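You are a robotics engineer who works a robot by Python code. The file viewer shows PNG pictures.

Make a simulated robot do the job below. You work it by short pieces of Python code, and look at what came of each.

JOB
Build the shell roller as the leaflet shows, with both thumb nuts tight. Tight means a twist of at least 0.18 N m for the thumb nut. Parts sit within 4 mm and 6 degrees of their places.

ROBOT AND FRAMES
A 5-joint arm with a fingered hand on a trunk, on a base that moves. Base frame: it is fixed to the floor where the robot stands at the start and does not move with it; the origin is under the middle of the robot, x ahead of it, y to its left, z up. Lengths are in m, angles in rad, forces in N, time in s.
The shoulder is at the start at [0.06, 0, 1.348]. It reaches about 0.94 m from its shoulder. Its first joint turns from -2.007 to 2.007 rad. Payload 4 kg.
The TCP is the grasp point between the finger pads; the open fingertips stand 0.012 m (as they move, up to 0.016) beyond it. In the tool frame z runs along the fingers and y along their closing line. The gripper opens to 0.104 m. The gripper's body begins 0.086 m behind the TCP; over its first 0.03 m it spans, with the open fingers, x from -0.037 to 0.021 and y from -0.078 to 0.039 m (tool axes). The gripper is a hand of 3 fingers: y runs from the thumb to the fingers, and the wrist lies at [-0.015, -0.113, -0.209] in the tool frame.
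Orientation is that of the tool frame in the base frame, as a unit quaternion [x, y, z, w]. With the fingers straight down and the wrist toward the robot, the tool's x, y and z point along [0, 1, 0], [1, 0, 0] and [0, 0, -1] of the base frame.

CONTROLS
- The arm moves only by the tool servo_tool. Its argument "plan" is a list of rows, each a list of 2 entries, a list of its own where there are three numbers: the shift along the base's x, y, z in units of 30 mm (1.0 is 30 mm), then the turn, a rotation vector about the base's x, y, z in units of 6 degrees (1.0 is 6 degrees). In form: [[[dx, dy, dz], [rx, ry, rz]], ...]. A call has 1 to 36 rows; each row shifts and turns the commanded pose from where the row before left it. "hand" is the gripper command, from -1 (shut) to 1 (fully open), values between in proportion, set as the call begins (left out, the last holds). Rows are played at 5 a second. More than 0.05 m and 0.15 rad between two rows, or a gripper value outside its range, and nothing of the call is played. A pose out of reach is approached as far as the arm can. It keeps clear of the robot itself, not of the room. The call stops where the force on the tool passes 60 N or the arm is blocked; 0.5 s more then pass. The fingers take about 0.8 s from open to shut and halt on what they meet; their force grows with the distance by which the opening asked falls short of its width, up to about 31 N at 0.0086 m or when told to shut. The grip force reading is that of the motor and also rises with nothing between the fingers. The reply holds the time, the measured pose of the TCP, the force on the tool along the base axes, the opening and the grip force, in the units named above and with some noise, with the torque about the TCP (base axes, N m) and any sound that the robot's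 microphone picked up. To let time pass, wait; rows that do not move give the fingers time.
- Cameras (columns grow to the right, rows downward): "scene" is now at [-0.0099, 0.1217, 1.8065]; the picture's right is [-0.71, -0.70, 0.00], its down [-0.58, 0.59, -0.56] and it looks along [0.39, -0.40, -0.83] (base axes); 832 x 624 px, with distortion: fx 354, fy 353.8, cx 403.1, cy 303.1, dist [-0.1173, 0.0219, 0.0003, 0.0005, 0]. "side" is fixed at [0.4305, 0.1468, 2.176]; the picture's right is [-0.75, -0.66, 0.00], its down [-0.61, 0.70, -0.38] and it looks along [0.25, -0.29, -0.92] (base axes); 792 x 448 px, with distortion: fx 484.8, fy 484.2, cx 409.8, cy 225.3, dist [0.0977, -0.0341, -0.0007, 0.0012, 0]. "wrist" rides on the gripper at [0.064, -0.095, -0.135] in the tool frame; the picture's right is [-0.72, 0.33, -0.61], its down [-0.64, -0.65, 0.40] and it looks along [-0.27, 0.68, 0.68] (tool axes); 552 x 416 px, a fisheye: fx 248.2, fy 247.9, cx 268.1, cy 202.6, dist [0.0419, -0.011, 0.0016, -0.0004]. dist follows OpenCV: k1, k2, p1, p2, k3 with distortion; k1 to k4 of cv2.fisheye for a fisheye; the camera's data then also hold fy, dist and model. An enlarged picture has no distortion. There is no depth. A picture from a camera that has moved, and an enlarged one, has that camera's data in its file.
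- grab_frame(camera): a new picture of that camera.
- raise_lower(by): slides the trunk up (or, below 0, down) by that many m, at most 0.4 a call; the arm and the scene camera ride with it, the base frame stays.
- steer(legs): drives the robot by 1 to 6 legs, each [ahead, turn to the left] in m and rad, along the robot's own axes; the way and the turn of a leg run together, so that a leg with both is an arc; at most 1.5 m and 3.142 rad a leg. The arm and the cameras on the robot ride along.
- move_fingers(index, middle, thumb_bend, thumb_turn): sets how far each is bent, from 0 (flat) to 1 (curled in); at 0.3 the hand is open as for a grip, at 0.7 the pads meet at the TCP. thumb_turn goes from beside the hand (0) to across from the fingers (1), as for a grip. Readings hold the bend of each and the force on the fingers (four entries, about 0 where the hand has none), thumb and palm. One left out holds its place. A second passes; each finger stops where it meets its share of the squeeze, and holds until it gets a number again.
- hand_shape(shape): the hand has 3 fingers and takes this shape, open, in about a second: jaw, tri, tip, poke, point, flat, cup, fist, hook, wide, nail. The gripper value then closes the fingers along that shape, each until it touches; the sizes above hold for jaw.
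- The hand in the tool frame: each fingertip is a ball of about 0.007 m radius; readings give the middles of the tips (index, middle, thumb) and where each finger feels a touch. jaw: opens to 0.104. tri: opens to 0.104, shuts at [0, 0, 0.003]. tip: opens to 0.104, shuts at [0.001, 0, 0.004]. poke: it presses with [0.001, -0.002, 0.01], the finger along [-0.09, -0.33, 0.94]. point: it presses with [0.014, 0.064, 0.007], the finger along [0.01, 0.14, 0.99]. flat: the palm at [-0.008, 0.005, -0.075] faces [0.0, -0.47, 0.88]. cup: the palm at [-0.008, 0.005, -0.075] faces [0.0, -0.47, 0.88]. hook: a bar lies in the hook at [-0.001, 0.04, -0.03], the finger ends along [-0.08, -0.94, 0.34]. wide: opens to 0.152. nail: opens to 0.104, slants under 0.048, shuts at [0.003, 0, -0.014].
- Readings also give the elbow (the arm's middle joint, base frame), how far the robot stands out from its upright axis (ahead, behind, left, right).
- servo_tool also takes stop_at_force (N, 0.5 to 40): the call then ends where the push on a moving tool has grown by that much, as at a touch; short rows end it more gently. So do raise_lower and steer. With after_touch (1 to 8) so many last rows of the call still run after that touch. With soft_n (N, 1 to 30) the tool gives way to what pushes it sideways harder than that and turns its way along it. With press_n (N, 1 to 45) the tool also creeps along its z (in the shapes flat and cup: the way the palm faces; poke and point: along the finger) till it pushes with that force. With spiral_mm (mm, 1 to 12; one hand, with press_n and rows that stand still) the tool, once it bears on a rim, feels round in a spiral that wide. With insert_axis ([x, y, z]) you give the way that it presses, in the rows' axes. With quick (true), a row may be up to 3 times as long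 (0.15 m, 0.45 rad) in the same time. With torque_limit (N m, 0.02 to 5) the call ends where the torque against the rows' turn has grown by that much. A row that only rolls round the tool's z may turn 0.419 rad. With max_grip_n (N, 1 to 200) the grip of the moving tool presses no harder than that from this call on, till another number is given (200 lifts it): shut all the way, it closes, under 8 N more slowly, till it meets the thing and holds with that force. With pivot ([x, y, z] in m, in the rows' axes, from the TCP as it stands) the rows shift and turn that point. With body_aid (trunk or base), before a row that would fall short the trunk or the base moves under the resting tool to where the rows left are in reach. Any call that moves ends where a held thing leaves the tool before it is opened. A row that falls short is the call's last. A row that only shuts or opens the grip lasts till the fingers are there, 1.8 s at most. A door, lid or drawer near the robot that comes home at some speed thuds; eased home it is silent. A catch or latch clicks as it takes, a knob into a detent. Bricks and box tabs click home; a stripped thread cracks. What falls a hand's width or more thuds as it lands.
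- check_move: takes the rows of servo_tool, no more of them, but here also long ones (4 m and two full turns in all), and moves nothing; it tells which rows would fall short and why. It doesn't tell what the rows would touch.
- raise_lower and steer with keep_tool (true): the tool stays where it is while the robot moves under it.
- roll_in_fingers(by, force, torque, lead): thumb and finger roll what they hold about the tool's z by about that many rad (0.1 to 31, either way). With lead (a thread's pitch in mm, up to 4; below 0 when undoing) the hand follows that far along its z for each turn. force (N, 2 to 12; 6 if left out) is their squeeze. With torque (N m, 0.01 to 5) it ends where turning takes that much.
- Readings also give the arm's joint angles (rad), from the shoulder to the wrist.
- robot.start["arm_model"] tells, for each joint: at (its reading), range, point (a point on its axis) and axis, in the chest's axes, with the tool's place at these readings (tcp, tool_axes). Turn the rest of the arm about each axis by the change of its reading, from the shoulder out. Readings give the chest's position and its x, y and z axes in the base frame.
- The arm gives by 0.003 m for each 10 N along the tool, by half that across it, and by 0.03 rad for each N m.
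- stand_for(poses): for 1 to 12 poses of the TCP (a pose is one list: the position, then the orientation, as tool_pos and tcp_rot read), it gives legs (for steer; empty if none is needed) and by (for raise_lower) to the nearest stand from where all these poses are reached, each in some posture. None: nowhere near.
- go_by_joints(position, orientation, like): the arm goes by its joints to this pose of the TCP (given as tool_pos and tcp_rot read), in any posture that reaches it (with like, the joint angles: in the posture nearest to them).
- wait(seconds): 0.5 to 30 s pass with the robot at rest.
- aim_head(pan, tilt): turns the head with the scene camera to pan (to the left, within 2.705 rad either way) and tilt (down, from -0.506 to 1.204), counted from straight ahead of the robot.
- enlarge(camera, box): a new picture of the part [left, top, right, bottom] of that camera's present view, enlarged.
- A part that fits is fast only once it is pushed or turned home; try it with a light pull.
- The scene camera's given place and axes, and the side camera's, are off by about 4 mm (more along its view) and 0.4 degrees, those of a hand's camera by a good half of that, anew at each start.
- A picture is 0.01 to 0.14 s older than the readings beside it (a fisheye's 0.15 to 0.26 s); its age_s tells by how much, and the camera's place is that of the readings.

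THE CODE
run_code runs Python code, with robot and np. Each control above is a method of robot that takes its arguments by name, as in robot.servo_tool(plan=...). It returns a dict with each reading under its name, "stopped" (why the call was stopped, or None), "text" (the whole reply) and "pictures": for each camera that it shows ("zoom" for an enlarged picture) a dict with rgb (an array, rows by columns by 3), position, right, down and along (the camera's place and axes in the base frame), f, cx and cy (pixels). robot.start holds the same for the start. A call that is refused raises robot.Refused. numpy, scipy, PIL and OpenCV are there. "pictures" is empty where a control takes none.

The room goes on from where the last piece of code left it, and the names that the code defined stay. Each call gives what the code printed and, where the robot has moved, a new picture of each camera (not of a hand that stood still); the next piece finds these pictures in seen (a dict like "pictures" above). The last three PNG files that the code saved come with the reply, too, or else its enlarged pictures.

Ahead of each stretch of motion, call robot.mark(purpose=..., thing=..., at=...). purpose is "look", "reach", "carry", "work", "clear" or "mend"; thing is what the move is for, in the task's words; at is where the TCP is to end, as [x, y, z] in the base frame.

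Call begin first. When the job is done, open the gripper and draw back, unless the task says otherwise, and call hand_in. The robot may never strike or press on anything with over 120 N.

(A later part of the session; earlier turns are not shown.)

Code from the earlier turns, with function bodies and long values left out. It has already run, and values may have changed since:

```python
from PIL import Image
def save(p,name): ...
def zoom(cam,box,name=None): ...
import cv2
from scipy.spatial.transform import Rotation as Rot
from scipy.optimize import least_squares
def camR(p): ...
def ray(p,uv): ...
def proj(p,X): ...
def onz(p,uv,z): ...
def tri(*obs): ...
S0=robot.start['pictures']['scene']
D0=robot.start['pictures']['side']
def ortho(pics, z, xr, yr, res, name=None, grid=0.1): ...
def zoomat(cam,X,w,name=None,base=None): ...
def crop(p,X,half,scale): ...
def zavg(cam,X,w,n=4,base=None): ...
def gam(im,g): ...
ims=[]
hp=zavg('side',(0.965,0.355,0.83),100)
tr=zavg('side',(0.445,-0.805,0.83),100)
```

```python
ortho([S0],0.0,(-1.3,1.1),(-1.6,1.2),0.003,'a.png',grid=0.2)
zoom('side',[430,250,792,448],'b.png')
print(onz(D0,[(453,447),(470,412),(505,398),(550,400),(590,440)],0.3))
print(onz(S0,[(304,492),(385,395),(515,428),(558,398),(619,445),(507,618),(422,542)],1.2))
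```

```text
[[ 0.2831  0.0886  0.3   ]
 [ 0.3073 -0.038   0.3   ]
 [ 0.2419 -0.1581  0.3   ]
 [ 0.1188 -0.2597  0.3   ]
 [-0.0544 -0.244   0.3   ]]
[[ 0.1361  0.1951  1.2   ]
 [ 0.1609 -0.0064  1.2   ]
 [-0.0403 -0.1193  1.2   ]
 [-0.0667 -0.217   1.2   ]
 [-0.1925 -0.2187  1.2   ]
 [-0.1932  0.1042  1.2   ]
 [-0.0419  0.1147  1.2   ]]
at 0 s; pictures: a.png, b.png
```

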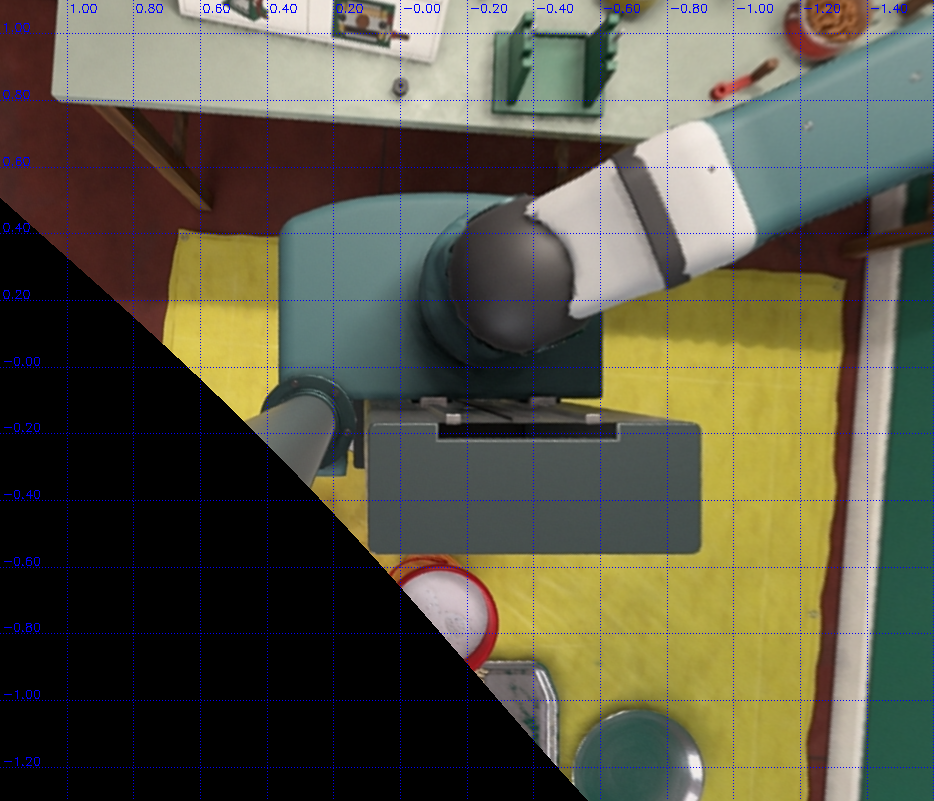

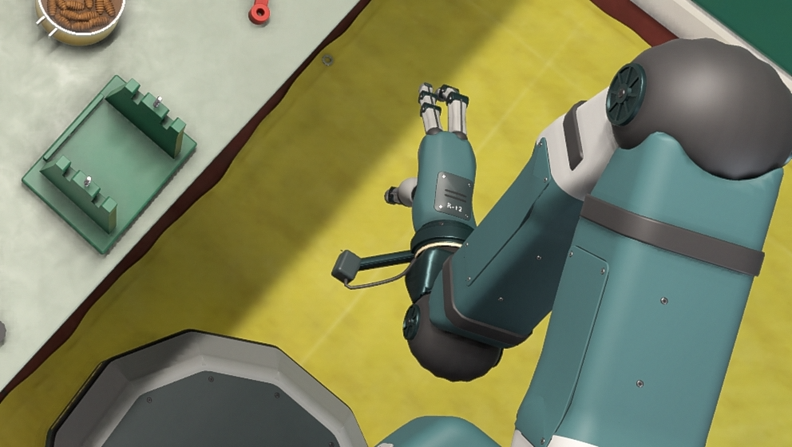

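```python
AM=robot.start['arm_model']
def Rz(a): return Rot.from_rotvec([0,0,a]).as_matrix()
def Ry(a): return Rot.from_rotvec([0,a,0]).as_matrix()
def Rx(a): return Rot.from_rotvec([a,0,0]).as_matrix()
def RV(v): return Rot.from_rotvec(np.array(v,float)).as_matrix()
def unit(v): v=np.array(v,float); return v/np.linalg.norm(v)
TA=np.array(AM['tool_axes']).T; U,S_,Vt=np.linalg.svd(TA); TA=U@Vt
def fk_chest(q7):
    R=np.eye(3);t=np.zeros(3);pts=[]
    for i in range(7):
        ax=np.array(AM['axis'][i]);pt=np.array(AM['point'][i]); pts.append(R@pt+t)
        if np.linalg.norm(ax)<0.5: continue
        Ri=RV(unit(ax)*(q7[i]-AM['at'][i])); t=R@(pt-Ri@pt)+t; R=R@Ri
    return R@np.array(AM['tcp'])+t,R@TA,np.array(pts)
p0,R0,pts=fk_chest([0]*7); print(p0,'\n',R0,'\n',pts)
st=robot.start
Rt=Rot.from_quat(st['tcp_rot']).as_matrix(); Pt=np.array(st['tool_pos'])
print('roll axis in tool',TA.T@unit(AM['axis'][6]),'wrist in tool',TA.T@(np.array(AM['point'][5])-AM['tcp']))
tips=np.array(st['fingertips'])@Rt.T+Pt
def mark(p,X,col=(255,0,255),r=None,im=None):
    if im is None: im=p['rgb'].copy()
    X=np.atleast_2d(X)
    for x in X:
        u,v=proj(p,x); 
        if abs(u)>5000 or abs(v)>5000: continue
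        rr=3 if r is None else p['f']*r/np.linalg.norm(x-p['position'])
        cv2.circle(im,(int(round(u*16)),int(round(v*16))),int(rr*16),col,1,cv2.LINE_AA,4)
    return im
hz=zoomat('side',Pt+[0,0.05,0.05],140); Image.fromarray(mark(hz,tips,r=0.007)).save('a.png')
wz=zoom('wrist',[130,90,470,346]); Image.fromarray(mark(wz,tips,r=0.007)).save('b.png')
zoom('wrist',[0,150,300,400],'c.png');
print({k:v for k,v in wz.items() if k!='rgb'})
```

```text
[0.0951 0.0152 0.9275] 
 [[ 0.0001 -0.7986  0.6018]
 [ 1.      0.0001 -0.    ]
 [-0.0001  0.6018  0.7986]] 
 [[ 0.06    0.0001 -0.1019]
 [ 0.06    0.0001 -0.0019]
 [ 0.06    0.0001  0.0999]
 [ 0.0974  0.0001  0.3375]
 [ 0.06    0.0001  0.4509]
 [ 0.0599  0.0001  0.6921]
 [ 0.0599  0.0001  0.7621]]
roll axis in tool [-0.0001  0.6018  0.7986] wrist in tool [-0.0151 -0.1135 -0.2092]
{'position': array([ 0.2302, -0.1958,  1.0985]), 'right': array([-0.694 , -0.2749,  0.6654]), 'down': array([-0.7116,  0.1209, -0.6922]), 'along': array([ 0.1098, -0.9539, -0.2795]), 'f': 294.0, 'cx': 203.5, 'cy': 243.5, 'age_s': 0.211}
at 0 s; pictures: a.png, b.png, c.png
```

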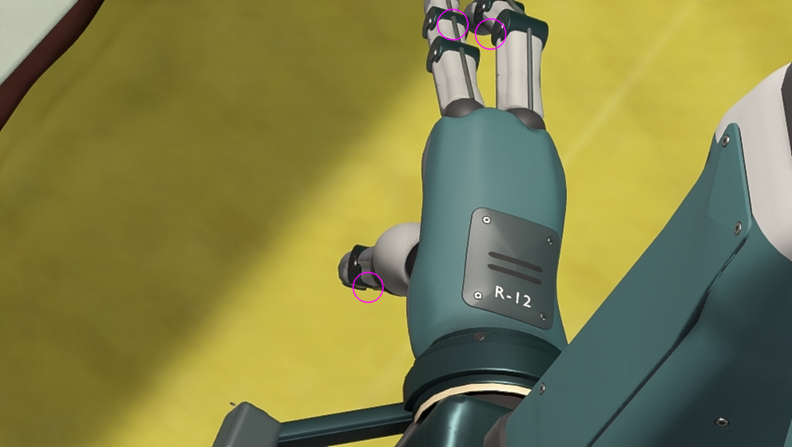

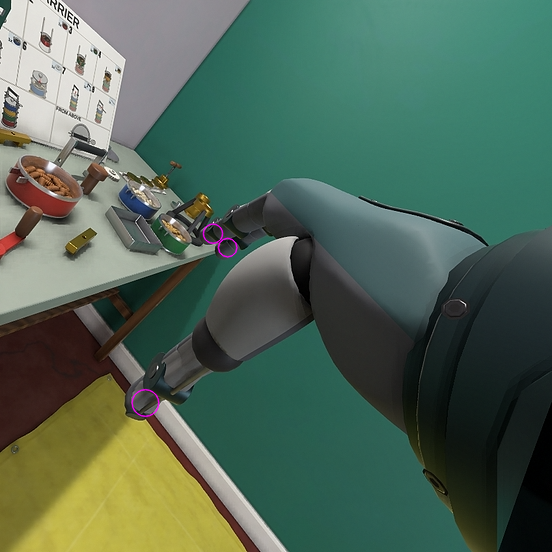

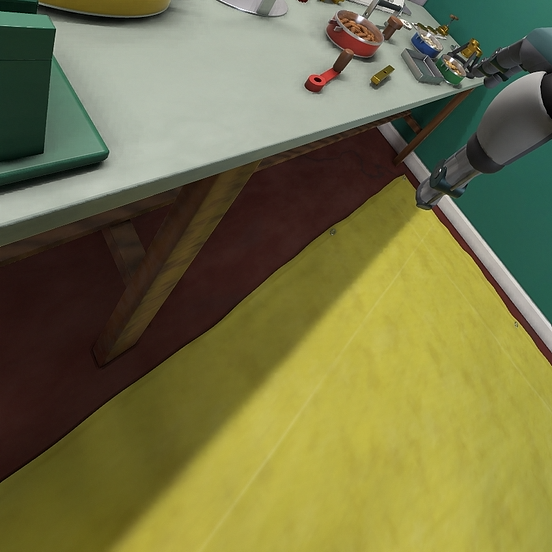

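```python
wl=zoom('wrist',[0,150,300,400])
print('leg foot',onz(wl,[(93,352),(103,366),(135,345)],0.0),'far leg',onz(wl,(397,165),0))
print('left leg',onz(S0,(258,524),0))
ls=zoom('scene',[100,270,330,445]); ld=zoom('side',[220,290,440,448])
for k,(a,b) in {'TL':((60,314),(109,382)),'TR':((628,45),(570,34)),'BR':((778,316),(676,225)),'nut2':((757,381),(673,301)),'nut1':((767,180),(634,71))}.items(): print(k,tri((ls,a),(ld,b)))
print('BL',onz(ls,(322,580),0.82))
print('tiffin rods',tri((S0,(373,193)),(D0,(481,156))),tri((S0,(395,209)),(D0,(514,183))))
print('snack leaflet',tri((S0,(363,149)),(D0,(458,86))),tri((S0,(445,113)),(D0,(557,4))))
print('handle',tri((S0,(438,203)),(D0,(548,141))),tri((S0,(456,194)),(D0,(568,124))))
print('plunger',tri((S0,(456,210)),(D0,(569,149))))
print('crank handle',tri((S0,(435,264)),(D0,(551,231))))
zoom('scene',[350,180,470,300],'a.png');
```

```text
leg foot [[ 0.4329 -0.3543  0.    ]
 [ 0.3953 -0.3557  0.    ]
 [ 0.3909 -0.394   0.    ]] far leg [ 0.328  -1.3219  0.    ]
left leg [0.463  0.5818 0.    ]
TL (array([0.7164, 0.3838, 1.0858]), [0.0003, 0.0003])
TR (array([ 0.6367, -0.0269,  1.0855]), [0.0008, 0.0008])
BR (array([0.4903, 0.0013, 0.8234]), [0.0008, 0.0008])
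nut2 (array([0.4489, 0.0549, 0.8307]), [0.0007, 0.0007])
nut1 (array([ 0.6135, -0.081 ,  0.8328]), [0.0011, 0.0011])
BL [0.5731 0.4138 0.82  ]
tiffin rods (array([ 0.7287, -0.4854,  1.0453]), [0.0015, 0.0015]) (array([ 0.6125, -0.4731,  1.054 ]), [0.0018, 0.0018])
snack leaflet (array([ 0.9032, -0.5983,  1.0819]), [0.0025, 0.0025]) (array([ 0.8687, -1.0138,  1.0784]), [0.0028, 0.0028])
handle (array([ 0.6466, -0.738 ,  0.9001]), [0.0002, 0.0002]) (array([ 0.6364, -0.8339,  0.8937]), [0.0021, 0.0021])
plunger (array([ 0.5846, -0.7723,  0.8802]), [0.0027, 0.0027])
crank handle (array([ 0.4699, -0.5222,  0.8627]), [0.0021, 0.0021])
at 0 s; pictures: a.png
```

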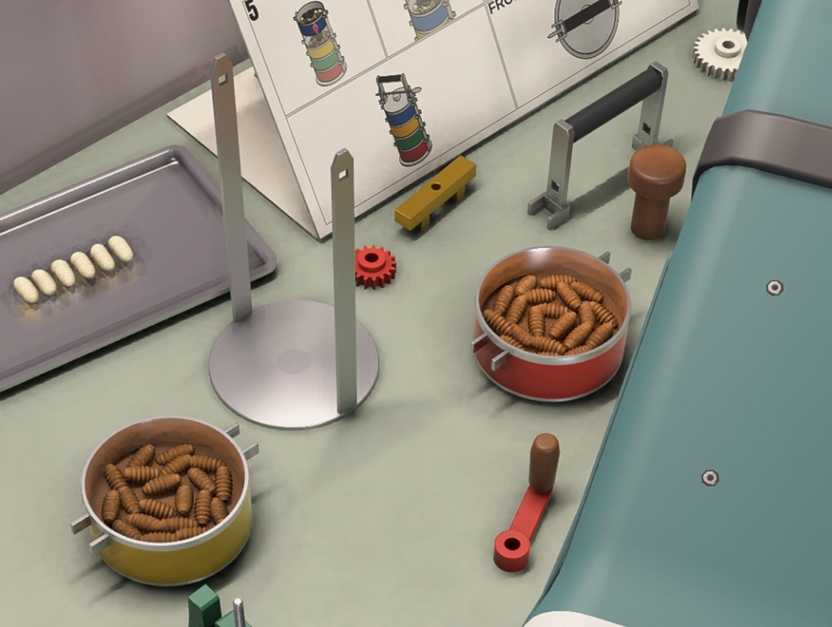

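```python
g=[robot.grab_frame(camera='wrist') for i in range(4)]
print(g[0].keys(),g[0]['text'])
for a in g: p=a['pictures']['wrist']; print(p['position'],p['along'],p['right'])
g=[robot.grab_frame(camera='scene') for i in range(3)]
for a in g: p=a['pictures']['scene']; print(p['position'],p['along'],p['right'])
R0=np.array([[0,-0.7986,0.6018],[1,0,0],[0,0.6018,0.7986]]); U,S_,Vt=np.linalg.svd(R0); R0=U@Vt
WT=np.array([-0.0151,-0.1135,-0.2092]); AX=R0.T@[0,0,1]
q=st['joint angles']
Rm=Rz(-q[0])@Ry(q[1]+q[3]+q[5])@Rz(q[6])@R0
print(Rot.from_matrix(Rm@Rt.T).as_rotvec(), fk_chest(q)[0]+st['chest position']-Pt)
print(robot.check_move(plan=[[[0,0,1],[0,0,0]],[[0,0,0],[0,0,3]]])['text'])
print([m for m in dir(robot) if not m.startswith('_')])
```

```text
dict_keys(['stopped', 'text', 'taken', 'pictures']) taken
[ 0.2302 -0.1958  1.0985] [ 0.1098 -0.9539 -0.2795] [-0.694  -0.2749  0.6654]
[ 0.2302 -0.1958  1.0985] [ 0.1098 -0.9539 -0.2795] [-0.694  -0.2749  0.6654]
[ 0.2302 -0.1958  1.0985] [ 0.1098 -0.9539 -0.2795] [-0.694  -0.2749  0.6654]
[ 0.2302 -0.1958  1.0985] [ 0.1098 -0.9539 -0.2795] [-0.694  -0.2749  0.6654]
[-0.0099  0.1217  1.8065] [ 0.3906 -0.3974 -0.8304] [-0.7133 -0.7009  0.    ]
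[-0.0099  0.1217  1.8065] [ 0.3906 -0.3974 -0.8304] [-0.7133 -0.7009  0.    ]
[-0.0099  0.1217  1.8065] [ 0.3906 -0.3974 -0.8304] [-0.7133 -0.7009  0.    ]
[-0.0014 -0.0012 -0.0012] [-0.0012 -0.0003 -0.002 ]
would fall short: row 1, 2 (row 1: joint 3 at its end (1 is at the shoulder); short by 0.021 m and 0.0 rad; no clear posture reaches the last pose from here; with body_aid the robot looks for a place from which the rows are in reach)
fingertips at the last pose, as now bent (base frame): [[0.267, -0.393, 1.077], [0.255, -0.405, 1.076], [0.198, -0.316, 1.022]]
['Refused', 'start']
at 0 s; pictures: scene, wrist, side
```

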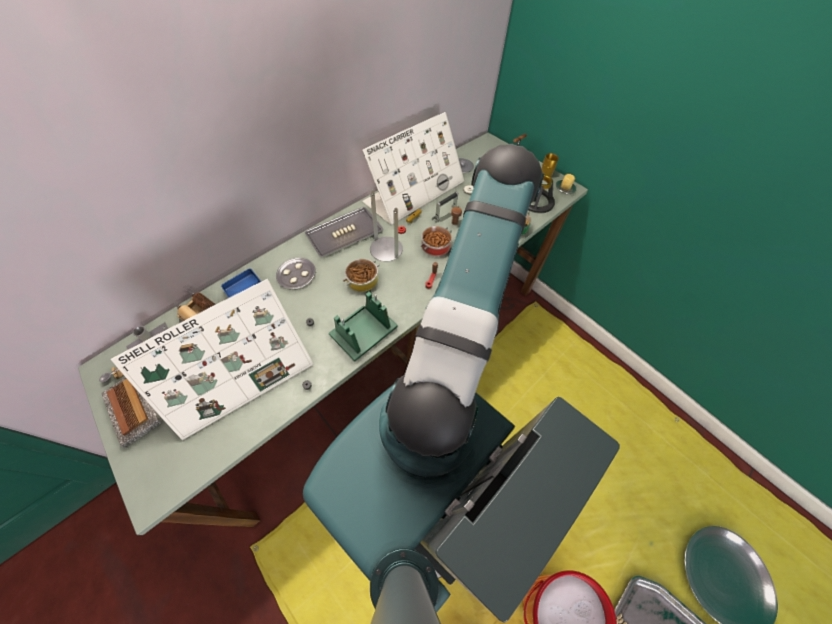

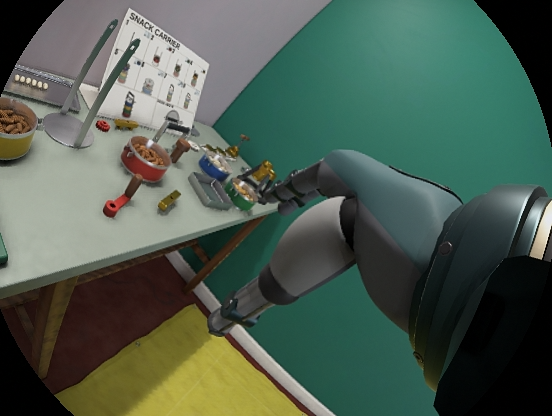

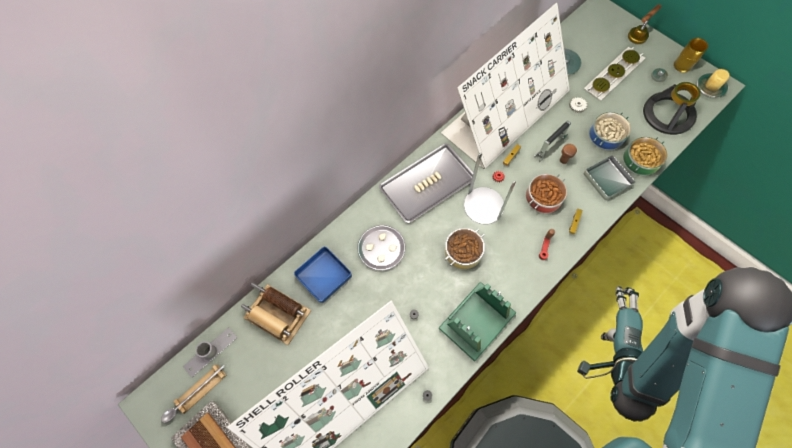

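```python
def sub(p,X=None,half=100,scale=3,uv=None):
    # a virtual picture: crop of p around X, with own intrinsics
    u,v=proj(p,X) if uv is None else uv
    M=np.array([[scale,0,scale*(half-u)],[0,scale,scale*(half-v)]])
    q=dict(p); q['rgb']=cv2.warpAffine(p['rgb'],M,(int(2*half*scale),int(2*half*scale)),flags=cv2.INTER_CUBIC)
    q['f']=p['f']*scale; q['fy']=p.get('fy',p['f'])*scale; q['cx']=scale*(p['cx']+half-u); q['cy']=scale*(p['cy']+half-v)
    return q
def shift(p,dx,dy=0):
    q=dict(p); q['cx']=p['cx']+dx; q['cy']=p['cy']+dy; return q
def panel(ps,name,ims=None,g=1.0):
    ims=ims or [p['rgb'] for p in ps]
    H=max(i.shape[0] for i in ims); out=np.zeros((H,sum(i.shape[1] for i in ims),3),np.uint8); x=0; res=[]
    for p,i in zip(ps,ims):
        out[:i.shape[0],x:x+i.shape[1]]=gam(i,g); res.append(shift(p,x)); x+=i.shape[1]
    Image.fromarray(out).save(name); return res
fs=zavg('scene',(0.47,-0.187,0.88),110,base=S0); fd=zavg('side',(0.47,-0.187,0.88),120)
A1=panel([sub(fs,(0.472,-0.125,0.935),100,3),sub(fd,(0.472,-0.125,0.935),100,3)],'a.png',g=0.7)
A2=panel([sub(fs,(0.469,-0.248,0.935),100,3),sub(fd,(0.469,-0.248,0.935),100,3)],'b.png',g=0.7)
```

```text
at 0 s; pictures: a.png, b.png
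```

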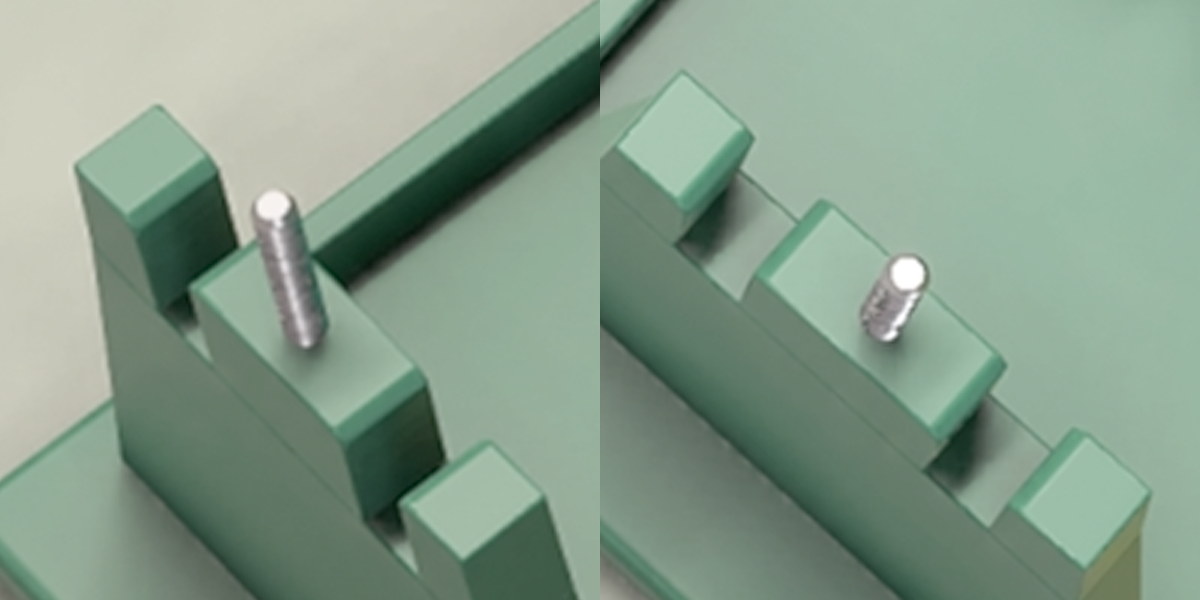

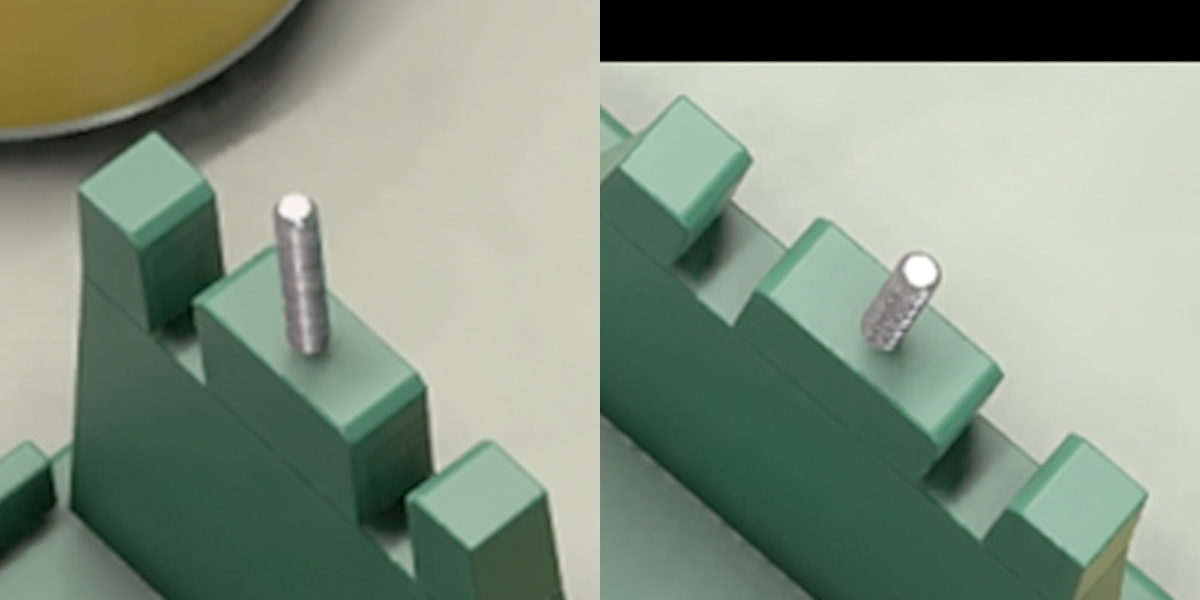

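```python
CAL={'scene':np.zeros(6),'side':np.zeros(6),'wrist':np.zeros(6)}
SIG={'scene':np.array([.003,.003,.006,.005,.005,.005]),'side':np.array([.003,.003,.006,.005,.005,.005]),'wrist':np.array([.0018,.0018,.003,.003,.003,.003])}
def cor(p,cam,c=None):
    c=CAL[cam] if c is None else c
    R=camR(p); q=dict(p); q['position']=p['position']+c[:3]@R
    R2=RV(c[3:]).T@R; q['right'],q['down'],q['along']=R2; return q
def lite(p): return {k:v for k,v in p.items() if k!='rgb'}
PAR=dict(fx=0.4705,fy=-0.186,fz=0.935,fa=-0.03,Ys=0.062,T=0.008,Xo=0.042,Xa=0.03,Xb=0.015,Hs=0.022,Dp=0.017,Xc=0.028,Xd=0.017,zt=0.815,Bx=0.065,By=0.09,Hb=0.11)
def FP(P,u,v,w): return np.array([P['fx'],P['fy'],P['fz']])+Rz(P['fa'])@np.array([u,v,w])
OBS=[]  # (cam, picture, uv, pointfun, sigma px)
def ob(cam,p,uv,fun,s=None):
    if isinstance(fun,str):
        nm=fun
        if nm+'.x' not in PAR:
            X=onz(p,uv,0.85)
            for k,x in zip('xyz',X): PAR[nm+'.'+k]=x
        fun=lambda P,nm=nm:np.array([P[nm+'.x'],P[nm+'.y'],P[nm+'.z']])
    OBS.append((cam,lite(p),np.array(uv,float),fun,s or 2.0))
def wp(side,ux,vs,w=0):  # wall point: side +1 left, ux '+Xo', vs +1 left face
    sg=1 if ux[0]=='+' else -1
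    return lambda P:FP(P,sg*P[ux[1:]],side*P['Ys']+vs*P['T'],-P['Dp']*w)
stud=lambda side:(lambda P:FP(P,0,side*P['Ys'],P['Hs']))
for cam,p,side,L in [('scene',A1[0],1,{('+Xo',1,0):(76,165),('+Xo',-1,0):(159,104),('+Xa',-1,0):(207,156),('+Xa',1,0):(126,216),('+Xc',1,1):(160,314),('+Xb',1,0):(199,283),('-Xb',1,0):(335,430),('-Xb',-1,0):(415,366),('-Xd',1,1):(366,519),('-Xa',1,0):(410,497),('-Xa',-1,0):(491,440),('-Xo',-1,0):(544,495),('-Xo',1,0):(463,561),'s':(273,207)}),
 ('side',A1[1],1,{('+Xo',1,0):(617,147),('+Xo',-1,0):(683,70),('+Xa',-1,0):(743,123),('+Xa',1,0):(676,199),('+Xc',1,1):(676,244),('+Xd',1,1):(740,302),('+Xb',1,0):(765,280),('+Xb',-1,0):(830,201),('-Xb',-1,0):(995,349),('-Xb',1,0):(928,427),('-Xd',1,1):(923,469),('-Xc',1,1):(989,527),('-Xa',1,0):(1021,510),('-Xa',-1,0):(1088,430),('-Xo',-1,0):(1152,492),('-Xo',1,0):(1084,568),'s':(907,273)}),
 ('scene',A2[0],-1,{('+Xo',1,0):(79,190),('+Xo',-1,0):(155,130),('+Xa',-1,0):(206,180),('+Xa',1,0):(130,236),('+Xc',1,1):(148,331),('+Xb',1,0):(201,298),('-Xb',1,0):(342,429),('-Xb',-1,0):(416,371),('-Xd',1,1):(358,524),('-Xa',1,0):(416,494),('-Xa',-1,0):(490,440),('-Xo',-1,0):(547,490),('-Xo',1,0):(470,551),'s':(295,207)}),
 ('side',A2[1],-1,{('+Xo',1,0):(620,168),('+Xo',-1,0):(683,95),('+Xa',-1,0):(742,146),('+Xa',1,0):(679,219),('+Xc',1,1):(671,268),('+Xd',1,1):(733,327),('+Xb',1,0):(763,291),('+Xb',-1,0):(827,218),('-Xb',-1,0):(992,362),('-Xb',1,0):(930,436),('-Xd',1,1):(919,483),('-Xc',1,1):(983,543),('-Xa',1,0):(1020,507),('-Xa',-1,0):(1083,435),('-Xo',-1,0):(1147,493),('-Xo',1,0):(1083,567),'s':(920,271)})]:
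    for k,uv in L.items(): ob(cam,p,uv,stud(side) if k=='s' else wp(side,*k),2.5)
PRI={}
def solve(free=None,cams=('scene','side','wrist'),verbose=True,obs=None,show=None):
    obs=OBS if obs is None else obs
    keys=list(PAR) if free is None else [k for k in PAR if any(k==f or k.startswith(f+'.') for f in free)]
    x0=np.r_[[PAR[k] for k in keys],np.concatenate([CAL[c] for c in cams]) if cams else []]
    xi=x0.copy()
    def res(x):
        P=dict(PAR); P.update(zip(keys,x)); C=dict(CAL)
        for i,c in enumerate(cams): C[c]=x[len(keys)+6*i:len(keys)+6*i+6]
        cache={}; r=[]
        for cam,p,uv,fun,s in obs:
            kk=(cam,p['position'].tobytes(),p['along'].tobytes(),p['f'],p['cx'],p['cy'])
            if kk not in cache:
                q=cor(p,cam,C[cam]); cache[kk]=(q,camR(q))
            q,R=cache[kk]
            if 'dist' in q: r.append((proj(q,fun(P))-uv)/s)
            else:
                c=R@(fun(P)-q['position']); r.append((c[:2]/c[2]*[q['f'],q.get('fy',q['f'])]+[q['cx'],q['cy']]-uv)/s)
        for c in cams: r.append(C[c]/SIG[c])
        r.append((x[:len(keys)]-xi[:len(keys)])/1.0)
        r.append([f(P) for f in PRI.values()])
        return np.concatenate(r)
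    s=least_squares(res,x0,x_scale=0.001,loss='soft_l1',f_scale=2)
    PAR.update(zip(keys,s.x))
    for i,c in enumerate(cams): CAL[c]=s.x[len(keys)+6*i:len(keys)+6*i+6]
    sd=np.sqrt(np.diag(np.linalg.pinv(s.jac.T@s.jac)))
    e=np.linalg.norm(s.fun[:2*len(obs)].reshape(-1,2),axis=1)
    if verbose:
        print('rms',np.sqrt((e**2).mean()).round(2),'worst',[(int(i),obs[i][0],obs[i][2].tolist(),e[i].round(1)) for i in np.argsort(-e)[:4]])
        print(' '.join('%s=%.4f(%.1f)'%(k,PAR[k],1000*d) for k,d in zip(keys,sd) if d<0.5 and (show is None or any(k==f or k.startswith(f+'.') for f in show))))
        for c in cams: print(c,CAL[c]*1000)
solve()
# landmarks for the wrist camera and far points
w1=zoom('wrist',[90,160,200,230]); w2=zoom('wrist',[80,105,150,150])
s1=zavg('scene',(0.46,-0.52,0.83),70,base=S0); d1=zavg('side',(0.45,-0.54,0.83),100)
B1=panel([w1,sub(s1,(0.455,-0.49,0.835),200,1.2)],'a.png')
B2=panel([w2,d1],'b.png')
s2=zavg('scene',(0.705,-0.63,0.83),70,base=S0); d2=zavg('side',(0.705,-0.63,0.83),100)
B3=panel([sub(s2,(0.705,-0.63,0.83),200,1.5),sub(d2,(0.705,-0.63,0.83),220,1.4)],'c.png')
```

```text
rms 1.1 worst [(9, 'scene', [410.0, 497.0], np.float64(2.9)), (5, 'scene', [199.0, 283.0], np.float64(2.4)), (22, 'side', [995.0, 349.0], np.float64(2.0)), (56, 'side', [983.0, 543.0], np.float64(1.8))]
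fx=0.4728(5.1) fy=-0.1870(5.6) fz=0.9233(13.5) fa=-0.0341(3.7) Ys=0.0616(0.7) T=0.0067(0.1) Xo=0.0400(0.5) Xa=0.0292(0.4) Xb=0.0142(0.2) Hs=0.0299(0.6) Dp=0.0215(0.5) Xc=0.0274(0.4) Xd=0.0160(0.3)
scene [-0.4313  0.0497  3.2888 -0.26   -0.9163 -1.6711]
side [ 0.4542  0.0825 -3.2203  2.5007 -0.6817  2.4093]
wrist [0. 0. 0. 0. 0. 0.]
at 0 s; pictures: a.png, b.png, c.png
```

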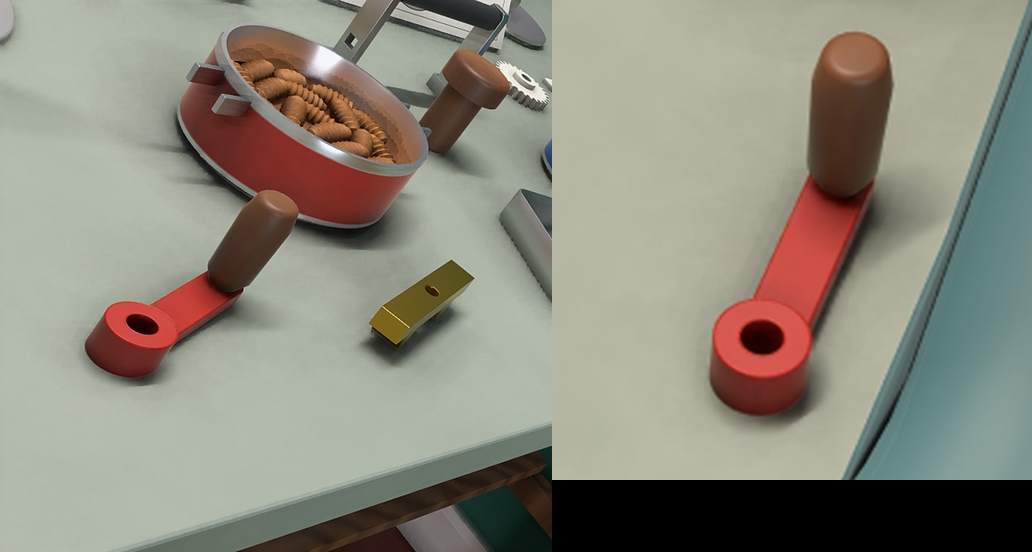

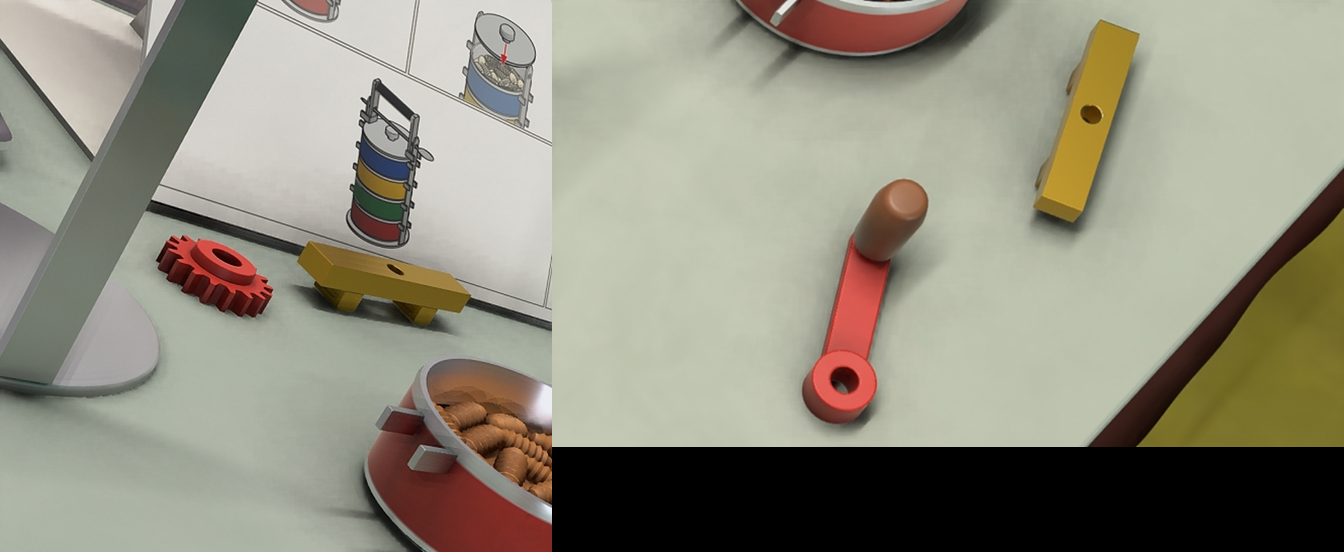

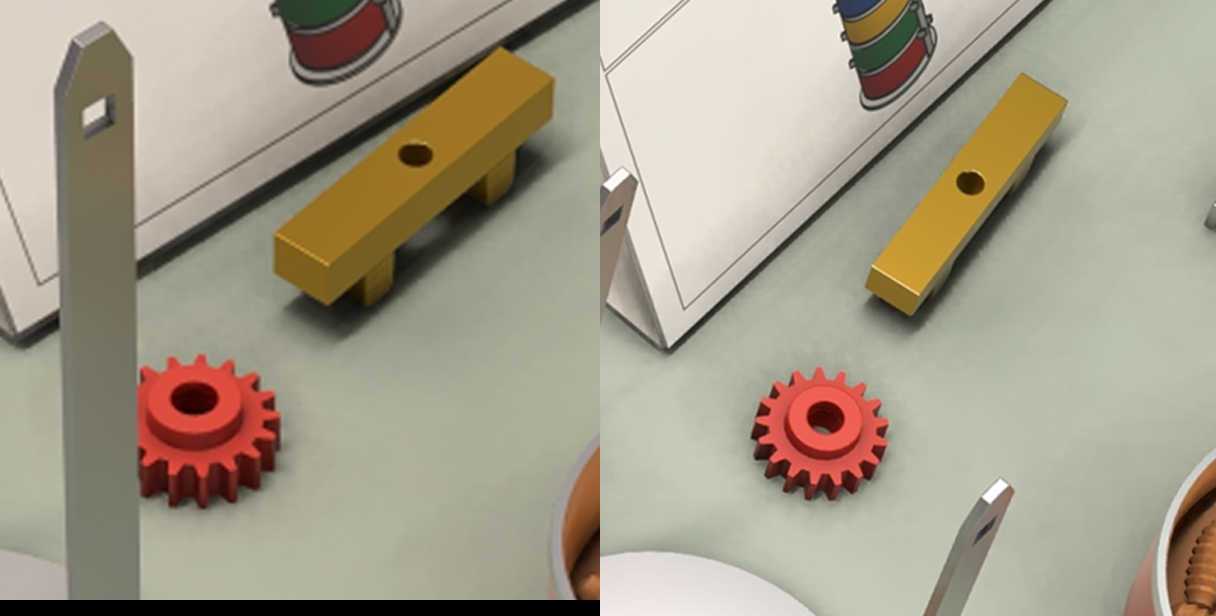

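```python
PAR.update({'cap1.x':0.435,'cap1.y':-0.61,'cap1.a':np.radians(19),'cap2.x':0.715,'cap2.y':-0.675,'cap2.a':np.radians(5),'Hc':0.02,'Lc':0.04,'Wc':0.008,'Tc':0.01})
def capP(n,sx,sy,low=0):
    return lambda P:np.array([P[n+'.x'],P[n+'.y'],P['zt']+P['Hc']])+Rz(P[n+'.a'])@np.array([sx*P['Wc'],sy*P['Lc'],-low*P['Tc']])
for cam,p,n,L in [('wrist',B1[0],'cap1',{(1,1,0):(379,311),(-1,1,0):(412,322),(1,-1,0):(452,260),(-1,-1,0):(475,278),(0,0,0):(432,291),(1,1,1):(370,324),(-1,1,1):(398,345)}),
 ('side',B2[1],'cap1',{(1,1,0):(1041,196),(-1,1,0):(1083,208),(1,-1,0):(1100,20),(-1,-1,0):(1139,33),(0,0,0):(1091,114),(1,1,1):(1034,208),(-1,1,1):(1076,222)}),
 ('wrist',B2[0],'cap2',{(1,1,0):(309,242),(-1,1,0):(332,264),(1,-1,0):(443,271),(-1,-1,0):(471,295),(0,0,0):(396,269),(1,1,1):(298,261),(-1,1,1):(320,284),(-1,-1,1):(461,313)}),
 ('scene',B3[0],'cap2',{(1,1,0):(275,233),(-1,1,0):(327,265),(1,-1,0):(500,47),(-1,-1,0):(553,78),(0,0,0):(416,153),(1,1,1):(275,274),(-1,1,1):(327,306),(-1,-1,1):(553,119)}),
 ('side',B3[1],'cap2',{(1,1,0):(872,266),(-1,1,0):(918,296),(1,-1,0):(1022,72),(-1,-1,0):(1068,100),(0,0,0):(970,182),(1,1,1):(865,287),(-1,1,1):(911,317)})]:
    for k,uv in L.items(): ob(cam,p,uv,capP(n,*k),1.5)
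for n,L in {'rg':[('wrist',B2[0],(227,257)),('scene',B3[0],(195,398)),('side',B3[1],(825,417))],
 'ck':[('wrist',B1[0],(142,324)),('scene',B1[1],(762,337)),('side',B2[1],(845,380))],
 'ckh':[('wrist',B1[0],(279,204)),('scene',B1[1],(853,55)),('side',B2[1],(906,201))],
 'lTL':[('scene',ls,(60,314)),('side',ld,(109,382))],'lTR':[('scene',ls,(628,45)),('side',ld,(570,34))],'lBR':[('scene',ls,(778,316)),('side',ld,(676,225))],
 'nut2':[('scene',ls,(757,381)),('side',ld,(673,301))],'nut1':[('scene',ls,(767,180)),('side',ld,(634,71))]}.items():
    for cam,p,uv in L: ob(cam,p,uv,n,1.5)
PRI['nuts']=lambda P:(P['nut1.z']-P['nut2.z'])/0.0003
PRI['leaf']=lambda P:(P['lTL.z']-P['lTR.z'])/0.0005
solve()
s3=zavg('scene',(0.92,0.17,0.86),70,base=S0); d3=zavg('side',(0.93,0.175,0.86),110)
save(d3,'a.png'); save(s3,'b.png')
```

```text
rms 1.17 worst [(78, 'wrist', [443.0, 271.0], np.float64(5.1)), (63, 'wrist', [412.0, 322.0], np.float64(4.1)), (62, 'wrist', [379.0, 311.0], np.float64(3.8)), (9, 'scene', [410.0, 497.0], np.float64(3.0))]
fx=0.4681(2.0) fy=-0.1852(2.5) fz=0.9260(3.0) fa=-0.0355(2.6) Ys=0.0614(0.3) T=0.0067(0.1) Xo=0.0399(0.2) Xa=0.0292(0.2) Xb=0.0142(0.1) Hs=0.0298(0.4) Dp=0.0216(0.4) Xc=0.0273(0.2) Xd=0.0159(0.2) cap1.x=0.4308(2.4) cap1.y=-0.6117(4.1) cap1.a=0.3154(5.6) cap2.x=0.7114(3.4) cap2.y=-0.6739(4.4) cap2.a=0.0721(3.8) Lc=0.0400(0.3) Wc=0.0078(0.1) Tc=0.0120(0.3) rg.x=0.6986(3.3) rg.y=-0.5902(4.0) rg.z=0.8276(3.5) ck.x=0.4401(2.3) ck.y=-0.4633(3.5) ck.z=0.8297(3.5) ckh.x=0.4633(2.4) ckh.y=-0.5186(3.6) ckh.z=0.8689(3.3) lTL.x=0.7171(3.2) lTL.y=0.3858(3.5) lTL.z=1.0819(3.6) lTR.x=0.6360(2.8) lTR.y=-0.0269(2.6) lTR.z=1.0819(3.6) lBR.x=0.4884(2.6) lBR.y=0.0020(2.7) lBR.z=0.8214(5.8) nut2.x=0.4468(2.4) nut2.y=0.0558(2.7) nut2.z=0.8294(4.8) nut1.x=0.6123(3.0) nut1.y=-0.0808(2.8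) nut1.z=0.8294(4.8)
scene [ 1.0232  1.8264  0.609  -0.9825 -0.6002 -0.467 ]
side [ 1.5127  1.0612 -4.6804  0.6823  0.6933  3.3422]
wrist [-0.7899 -1.1367  0.5989 -0.4588  0.6415 -1.7018]
at 0 s; pictures: a.png, b.png
```

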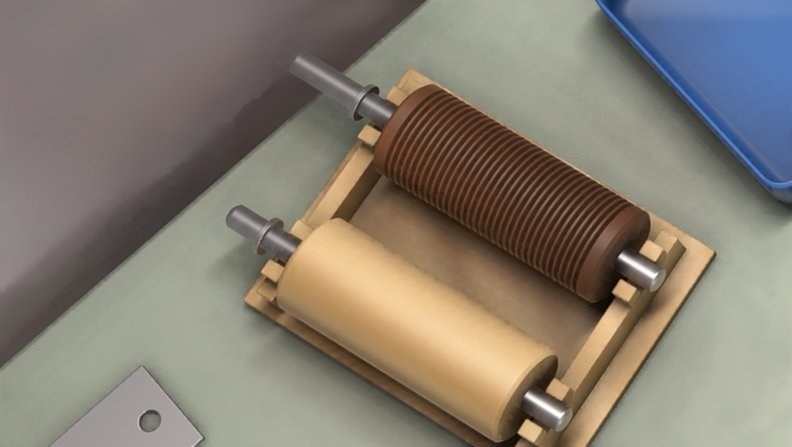

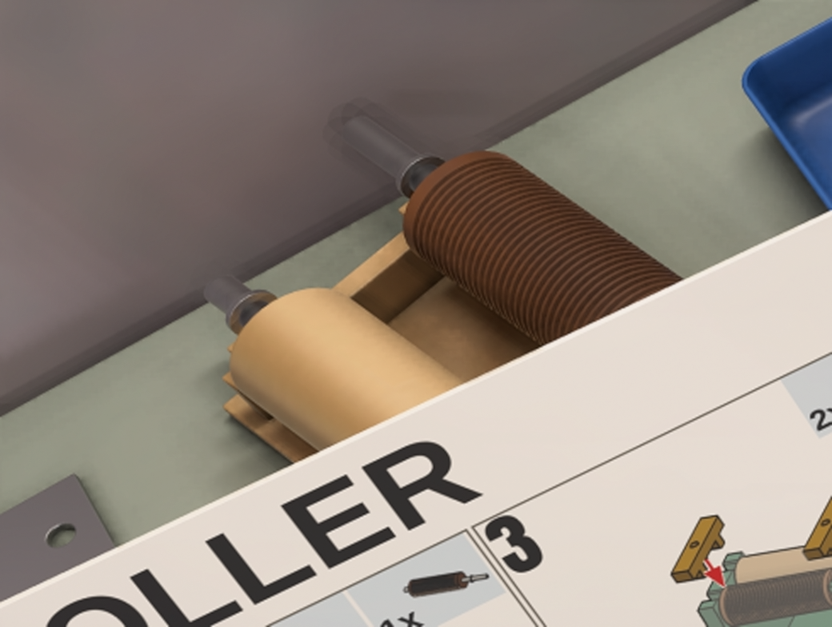

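```python
d3c=cor(d3,'side'); s3c=cor(s3,'scene')
a,e=tri((d3c,(235,215)),(s3c,(218,290))); b,e2=tri((d3c,(298,63)),(s3c,(345,116))); print(a,e,b,e2)
for z in (0.845,0.855):
    print('z',z)
    for nm,pts in {'plain':[(235,215),(272,236),(307,260),(527,397),(563,421)],'ridged':[(298,63),(367,102),(408,128),(622,259),(657,281)]}.items():
        X=onz(d3c,pts,z); d=X[0]-X[-1]; print(nm,np.degrees(np.arctan2(d[1],d[0])),(X-X[-1])@unit(d),X[[0,-1]].ravel())
print('cradle corners',onz(d3c,[(245,299),(412,68),(716,253)],0.816))
hpc=cor(hp,'side'); print('hopper holes',onz(hpc,[(265,353),(553,100)],0.814),'corners',onz(hpc,[(208,336),(275,419),(612,120),(545,40)],0.814))
print('hole tri',tri((hpc,(553,100)),(s3c,(61,535))), 'corner',tri((hpc,(545,40)),(s3c,(77,474))))
print('hopper top',tri((hpc,(359,205)),(cor(ls,'scene'),(173,215))))
print('table back edge',onz(d3c,[(0,368),(425,3)],0.811), onz(s3c,[(0,413),(755,2)],0.811))
```

```text
[0.985  0.2133 0.8454] [0.0003, 0.0003] [1.0068 0.1547 0.8584] [0.0005, 0.0005]
z 0.845
plain 10.518273786761567 [0.1584 0.1407 0.1231 0.0174 0.    ] [0.9852 0.213  0.845  0.8294 0.1841 0.845 ]
ridged 10.790902690292835 [0.1747 0.1412 0.1207 0.0168 0.    ] [1.0127 0.1553 0.845  0.8411 0.1226 0.845 ]
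z 0.855
plain 10.51827378676156 [0.1573 0.1397 0.1222 0.0172 0.    ] [0.981  0.2126 0.855  0.8264 0.1838 0.855 ]
ridged 10.790902690292837 [0.1734 0.1401 0.1198 0.0167 0.    ] [1.0083 0.1552 0.855  0.838  0.1227 0.855 ]
cradle corners [[0.9687 0.2345 0.816 ]
 [0.9886 0.1263 0.816 ]
 [0.8403 0.0986 0.816 ]]
hopper holes [[0.9707 0.4144 0.814 ]
 [0.9615 0.2913 0.814 ]] corners [[0.9901 0.4237 0.814 ]
 [0.9508 0.4263 0.814 ]
 [0.9403 0.2822 0.814 ]
 [0.9799 0.2791 0.814 ]]
hole tri (array([0.9596, 0.2906, 0.8189]), [0.0002, 0.0002]) corner (array([0.9783, 0.2782, 0.8181]), [0.0005, 0.0005])
hopper top (array([0.9632, 0.3516, 0.868 ]), [0.0004, 0.0004])
table back edge [[1.0233 0.3169 0.811 ]
 [1.0071 0.1038 0.811 ]] [[1.0247 0.2861 0.811 ]
 [1.0041 0.0355 0.811 ]]
at 0 s; pictures: none, as the robot has not moved
```

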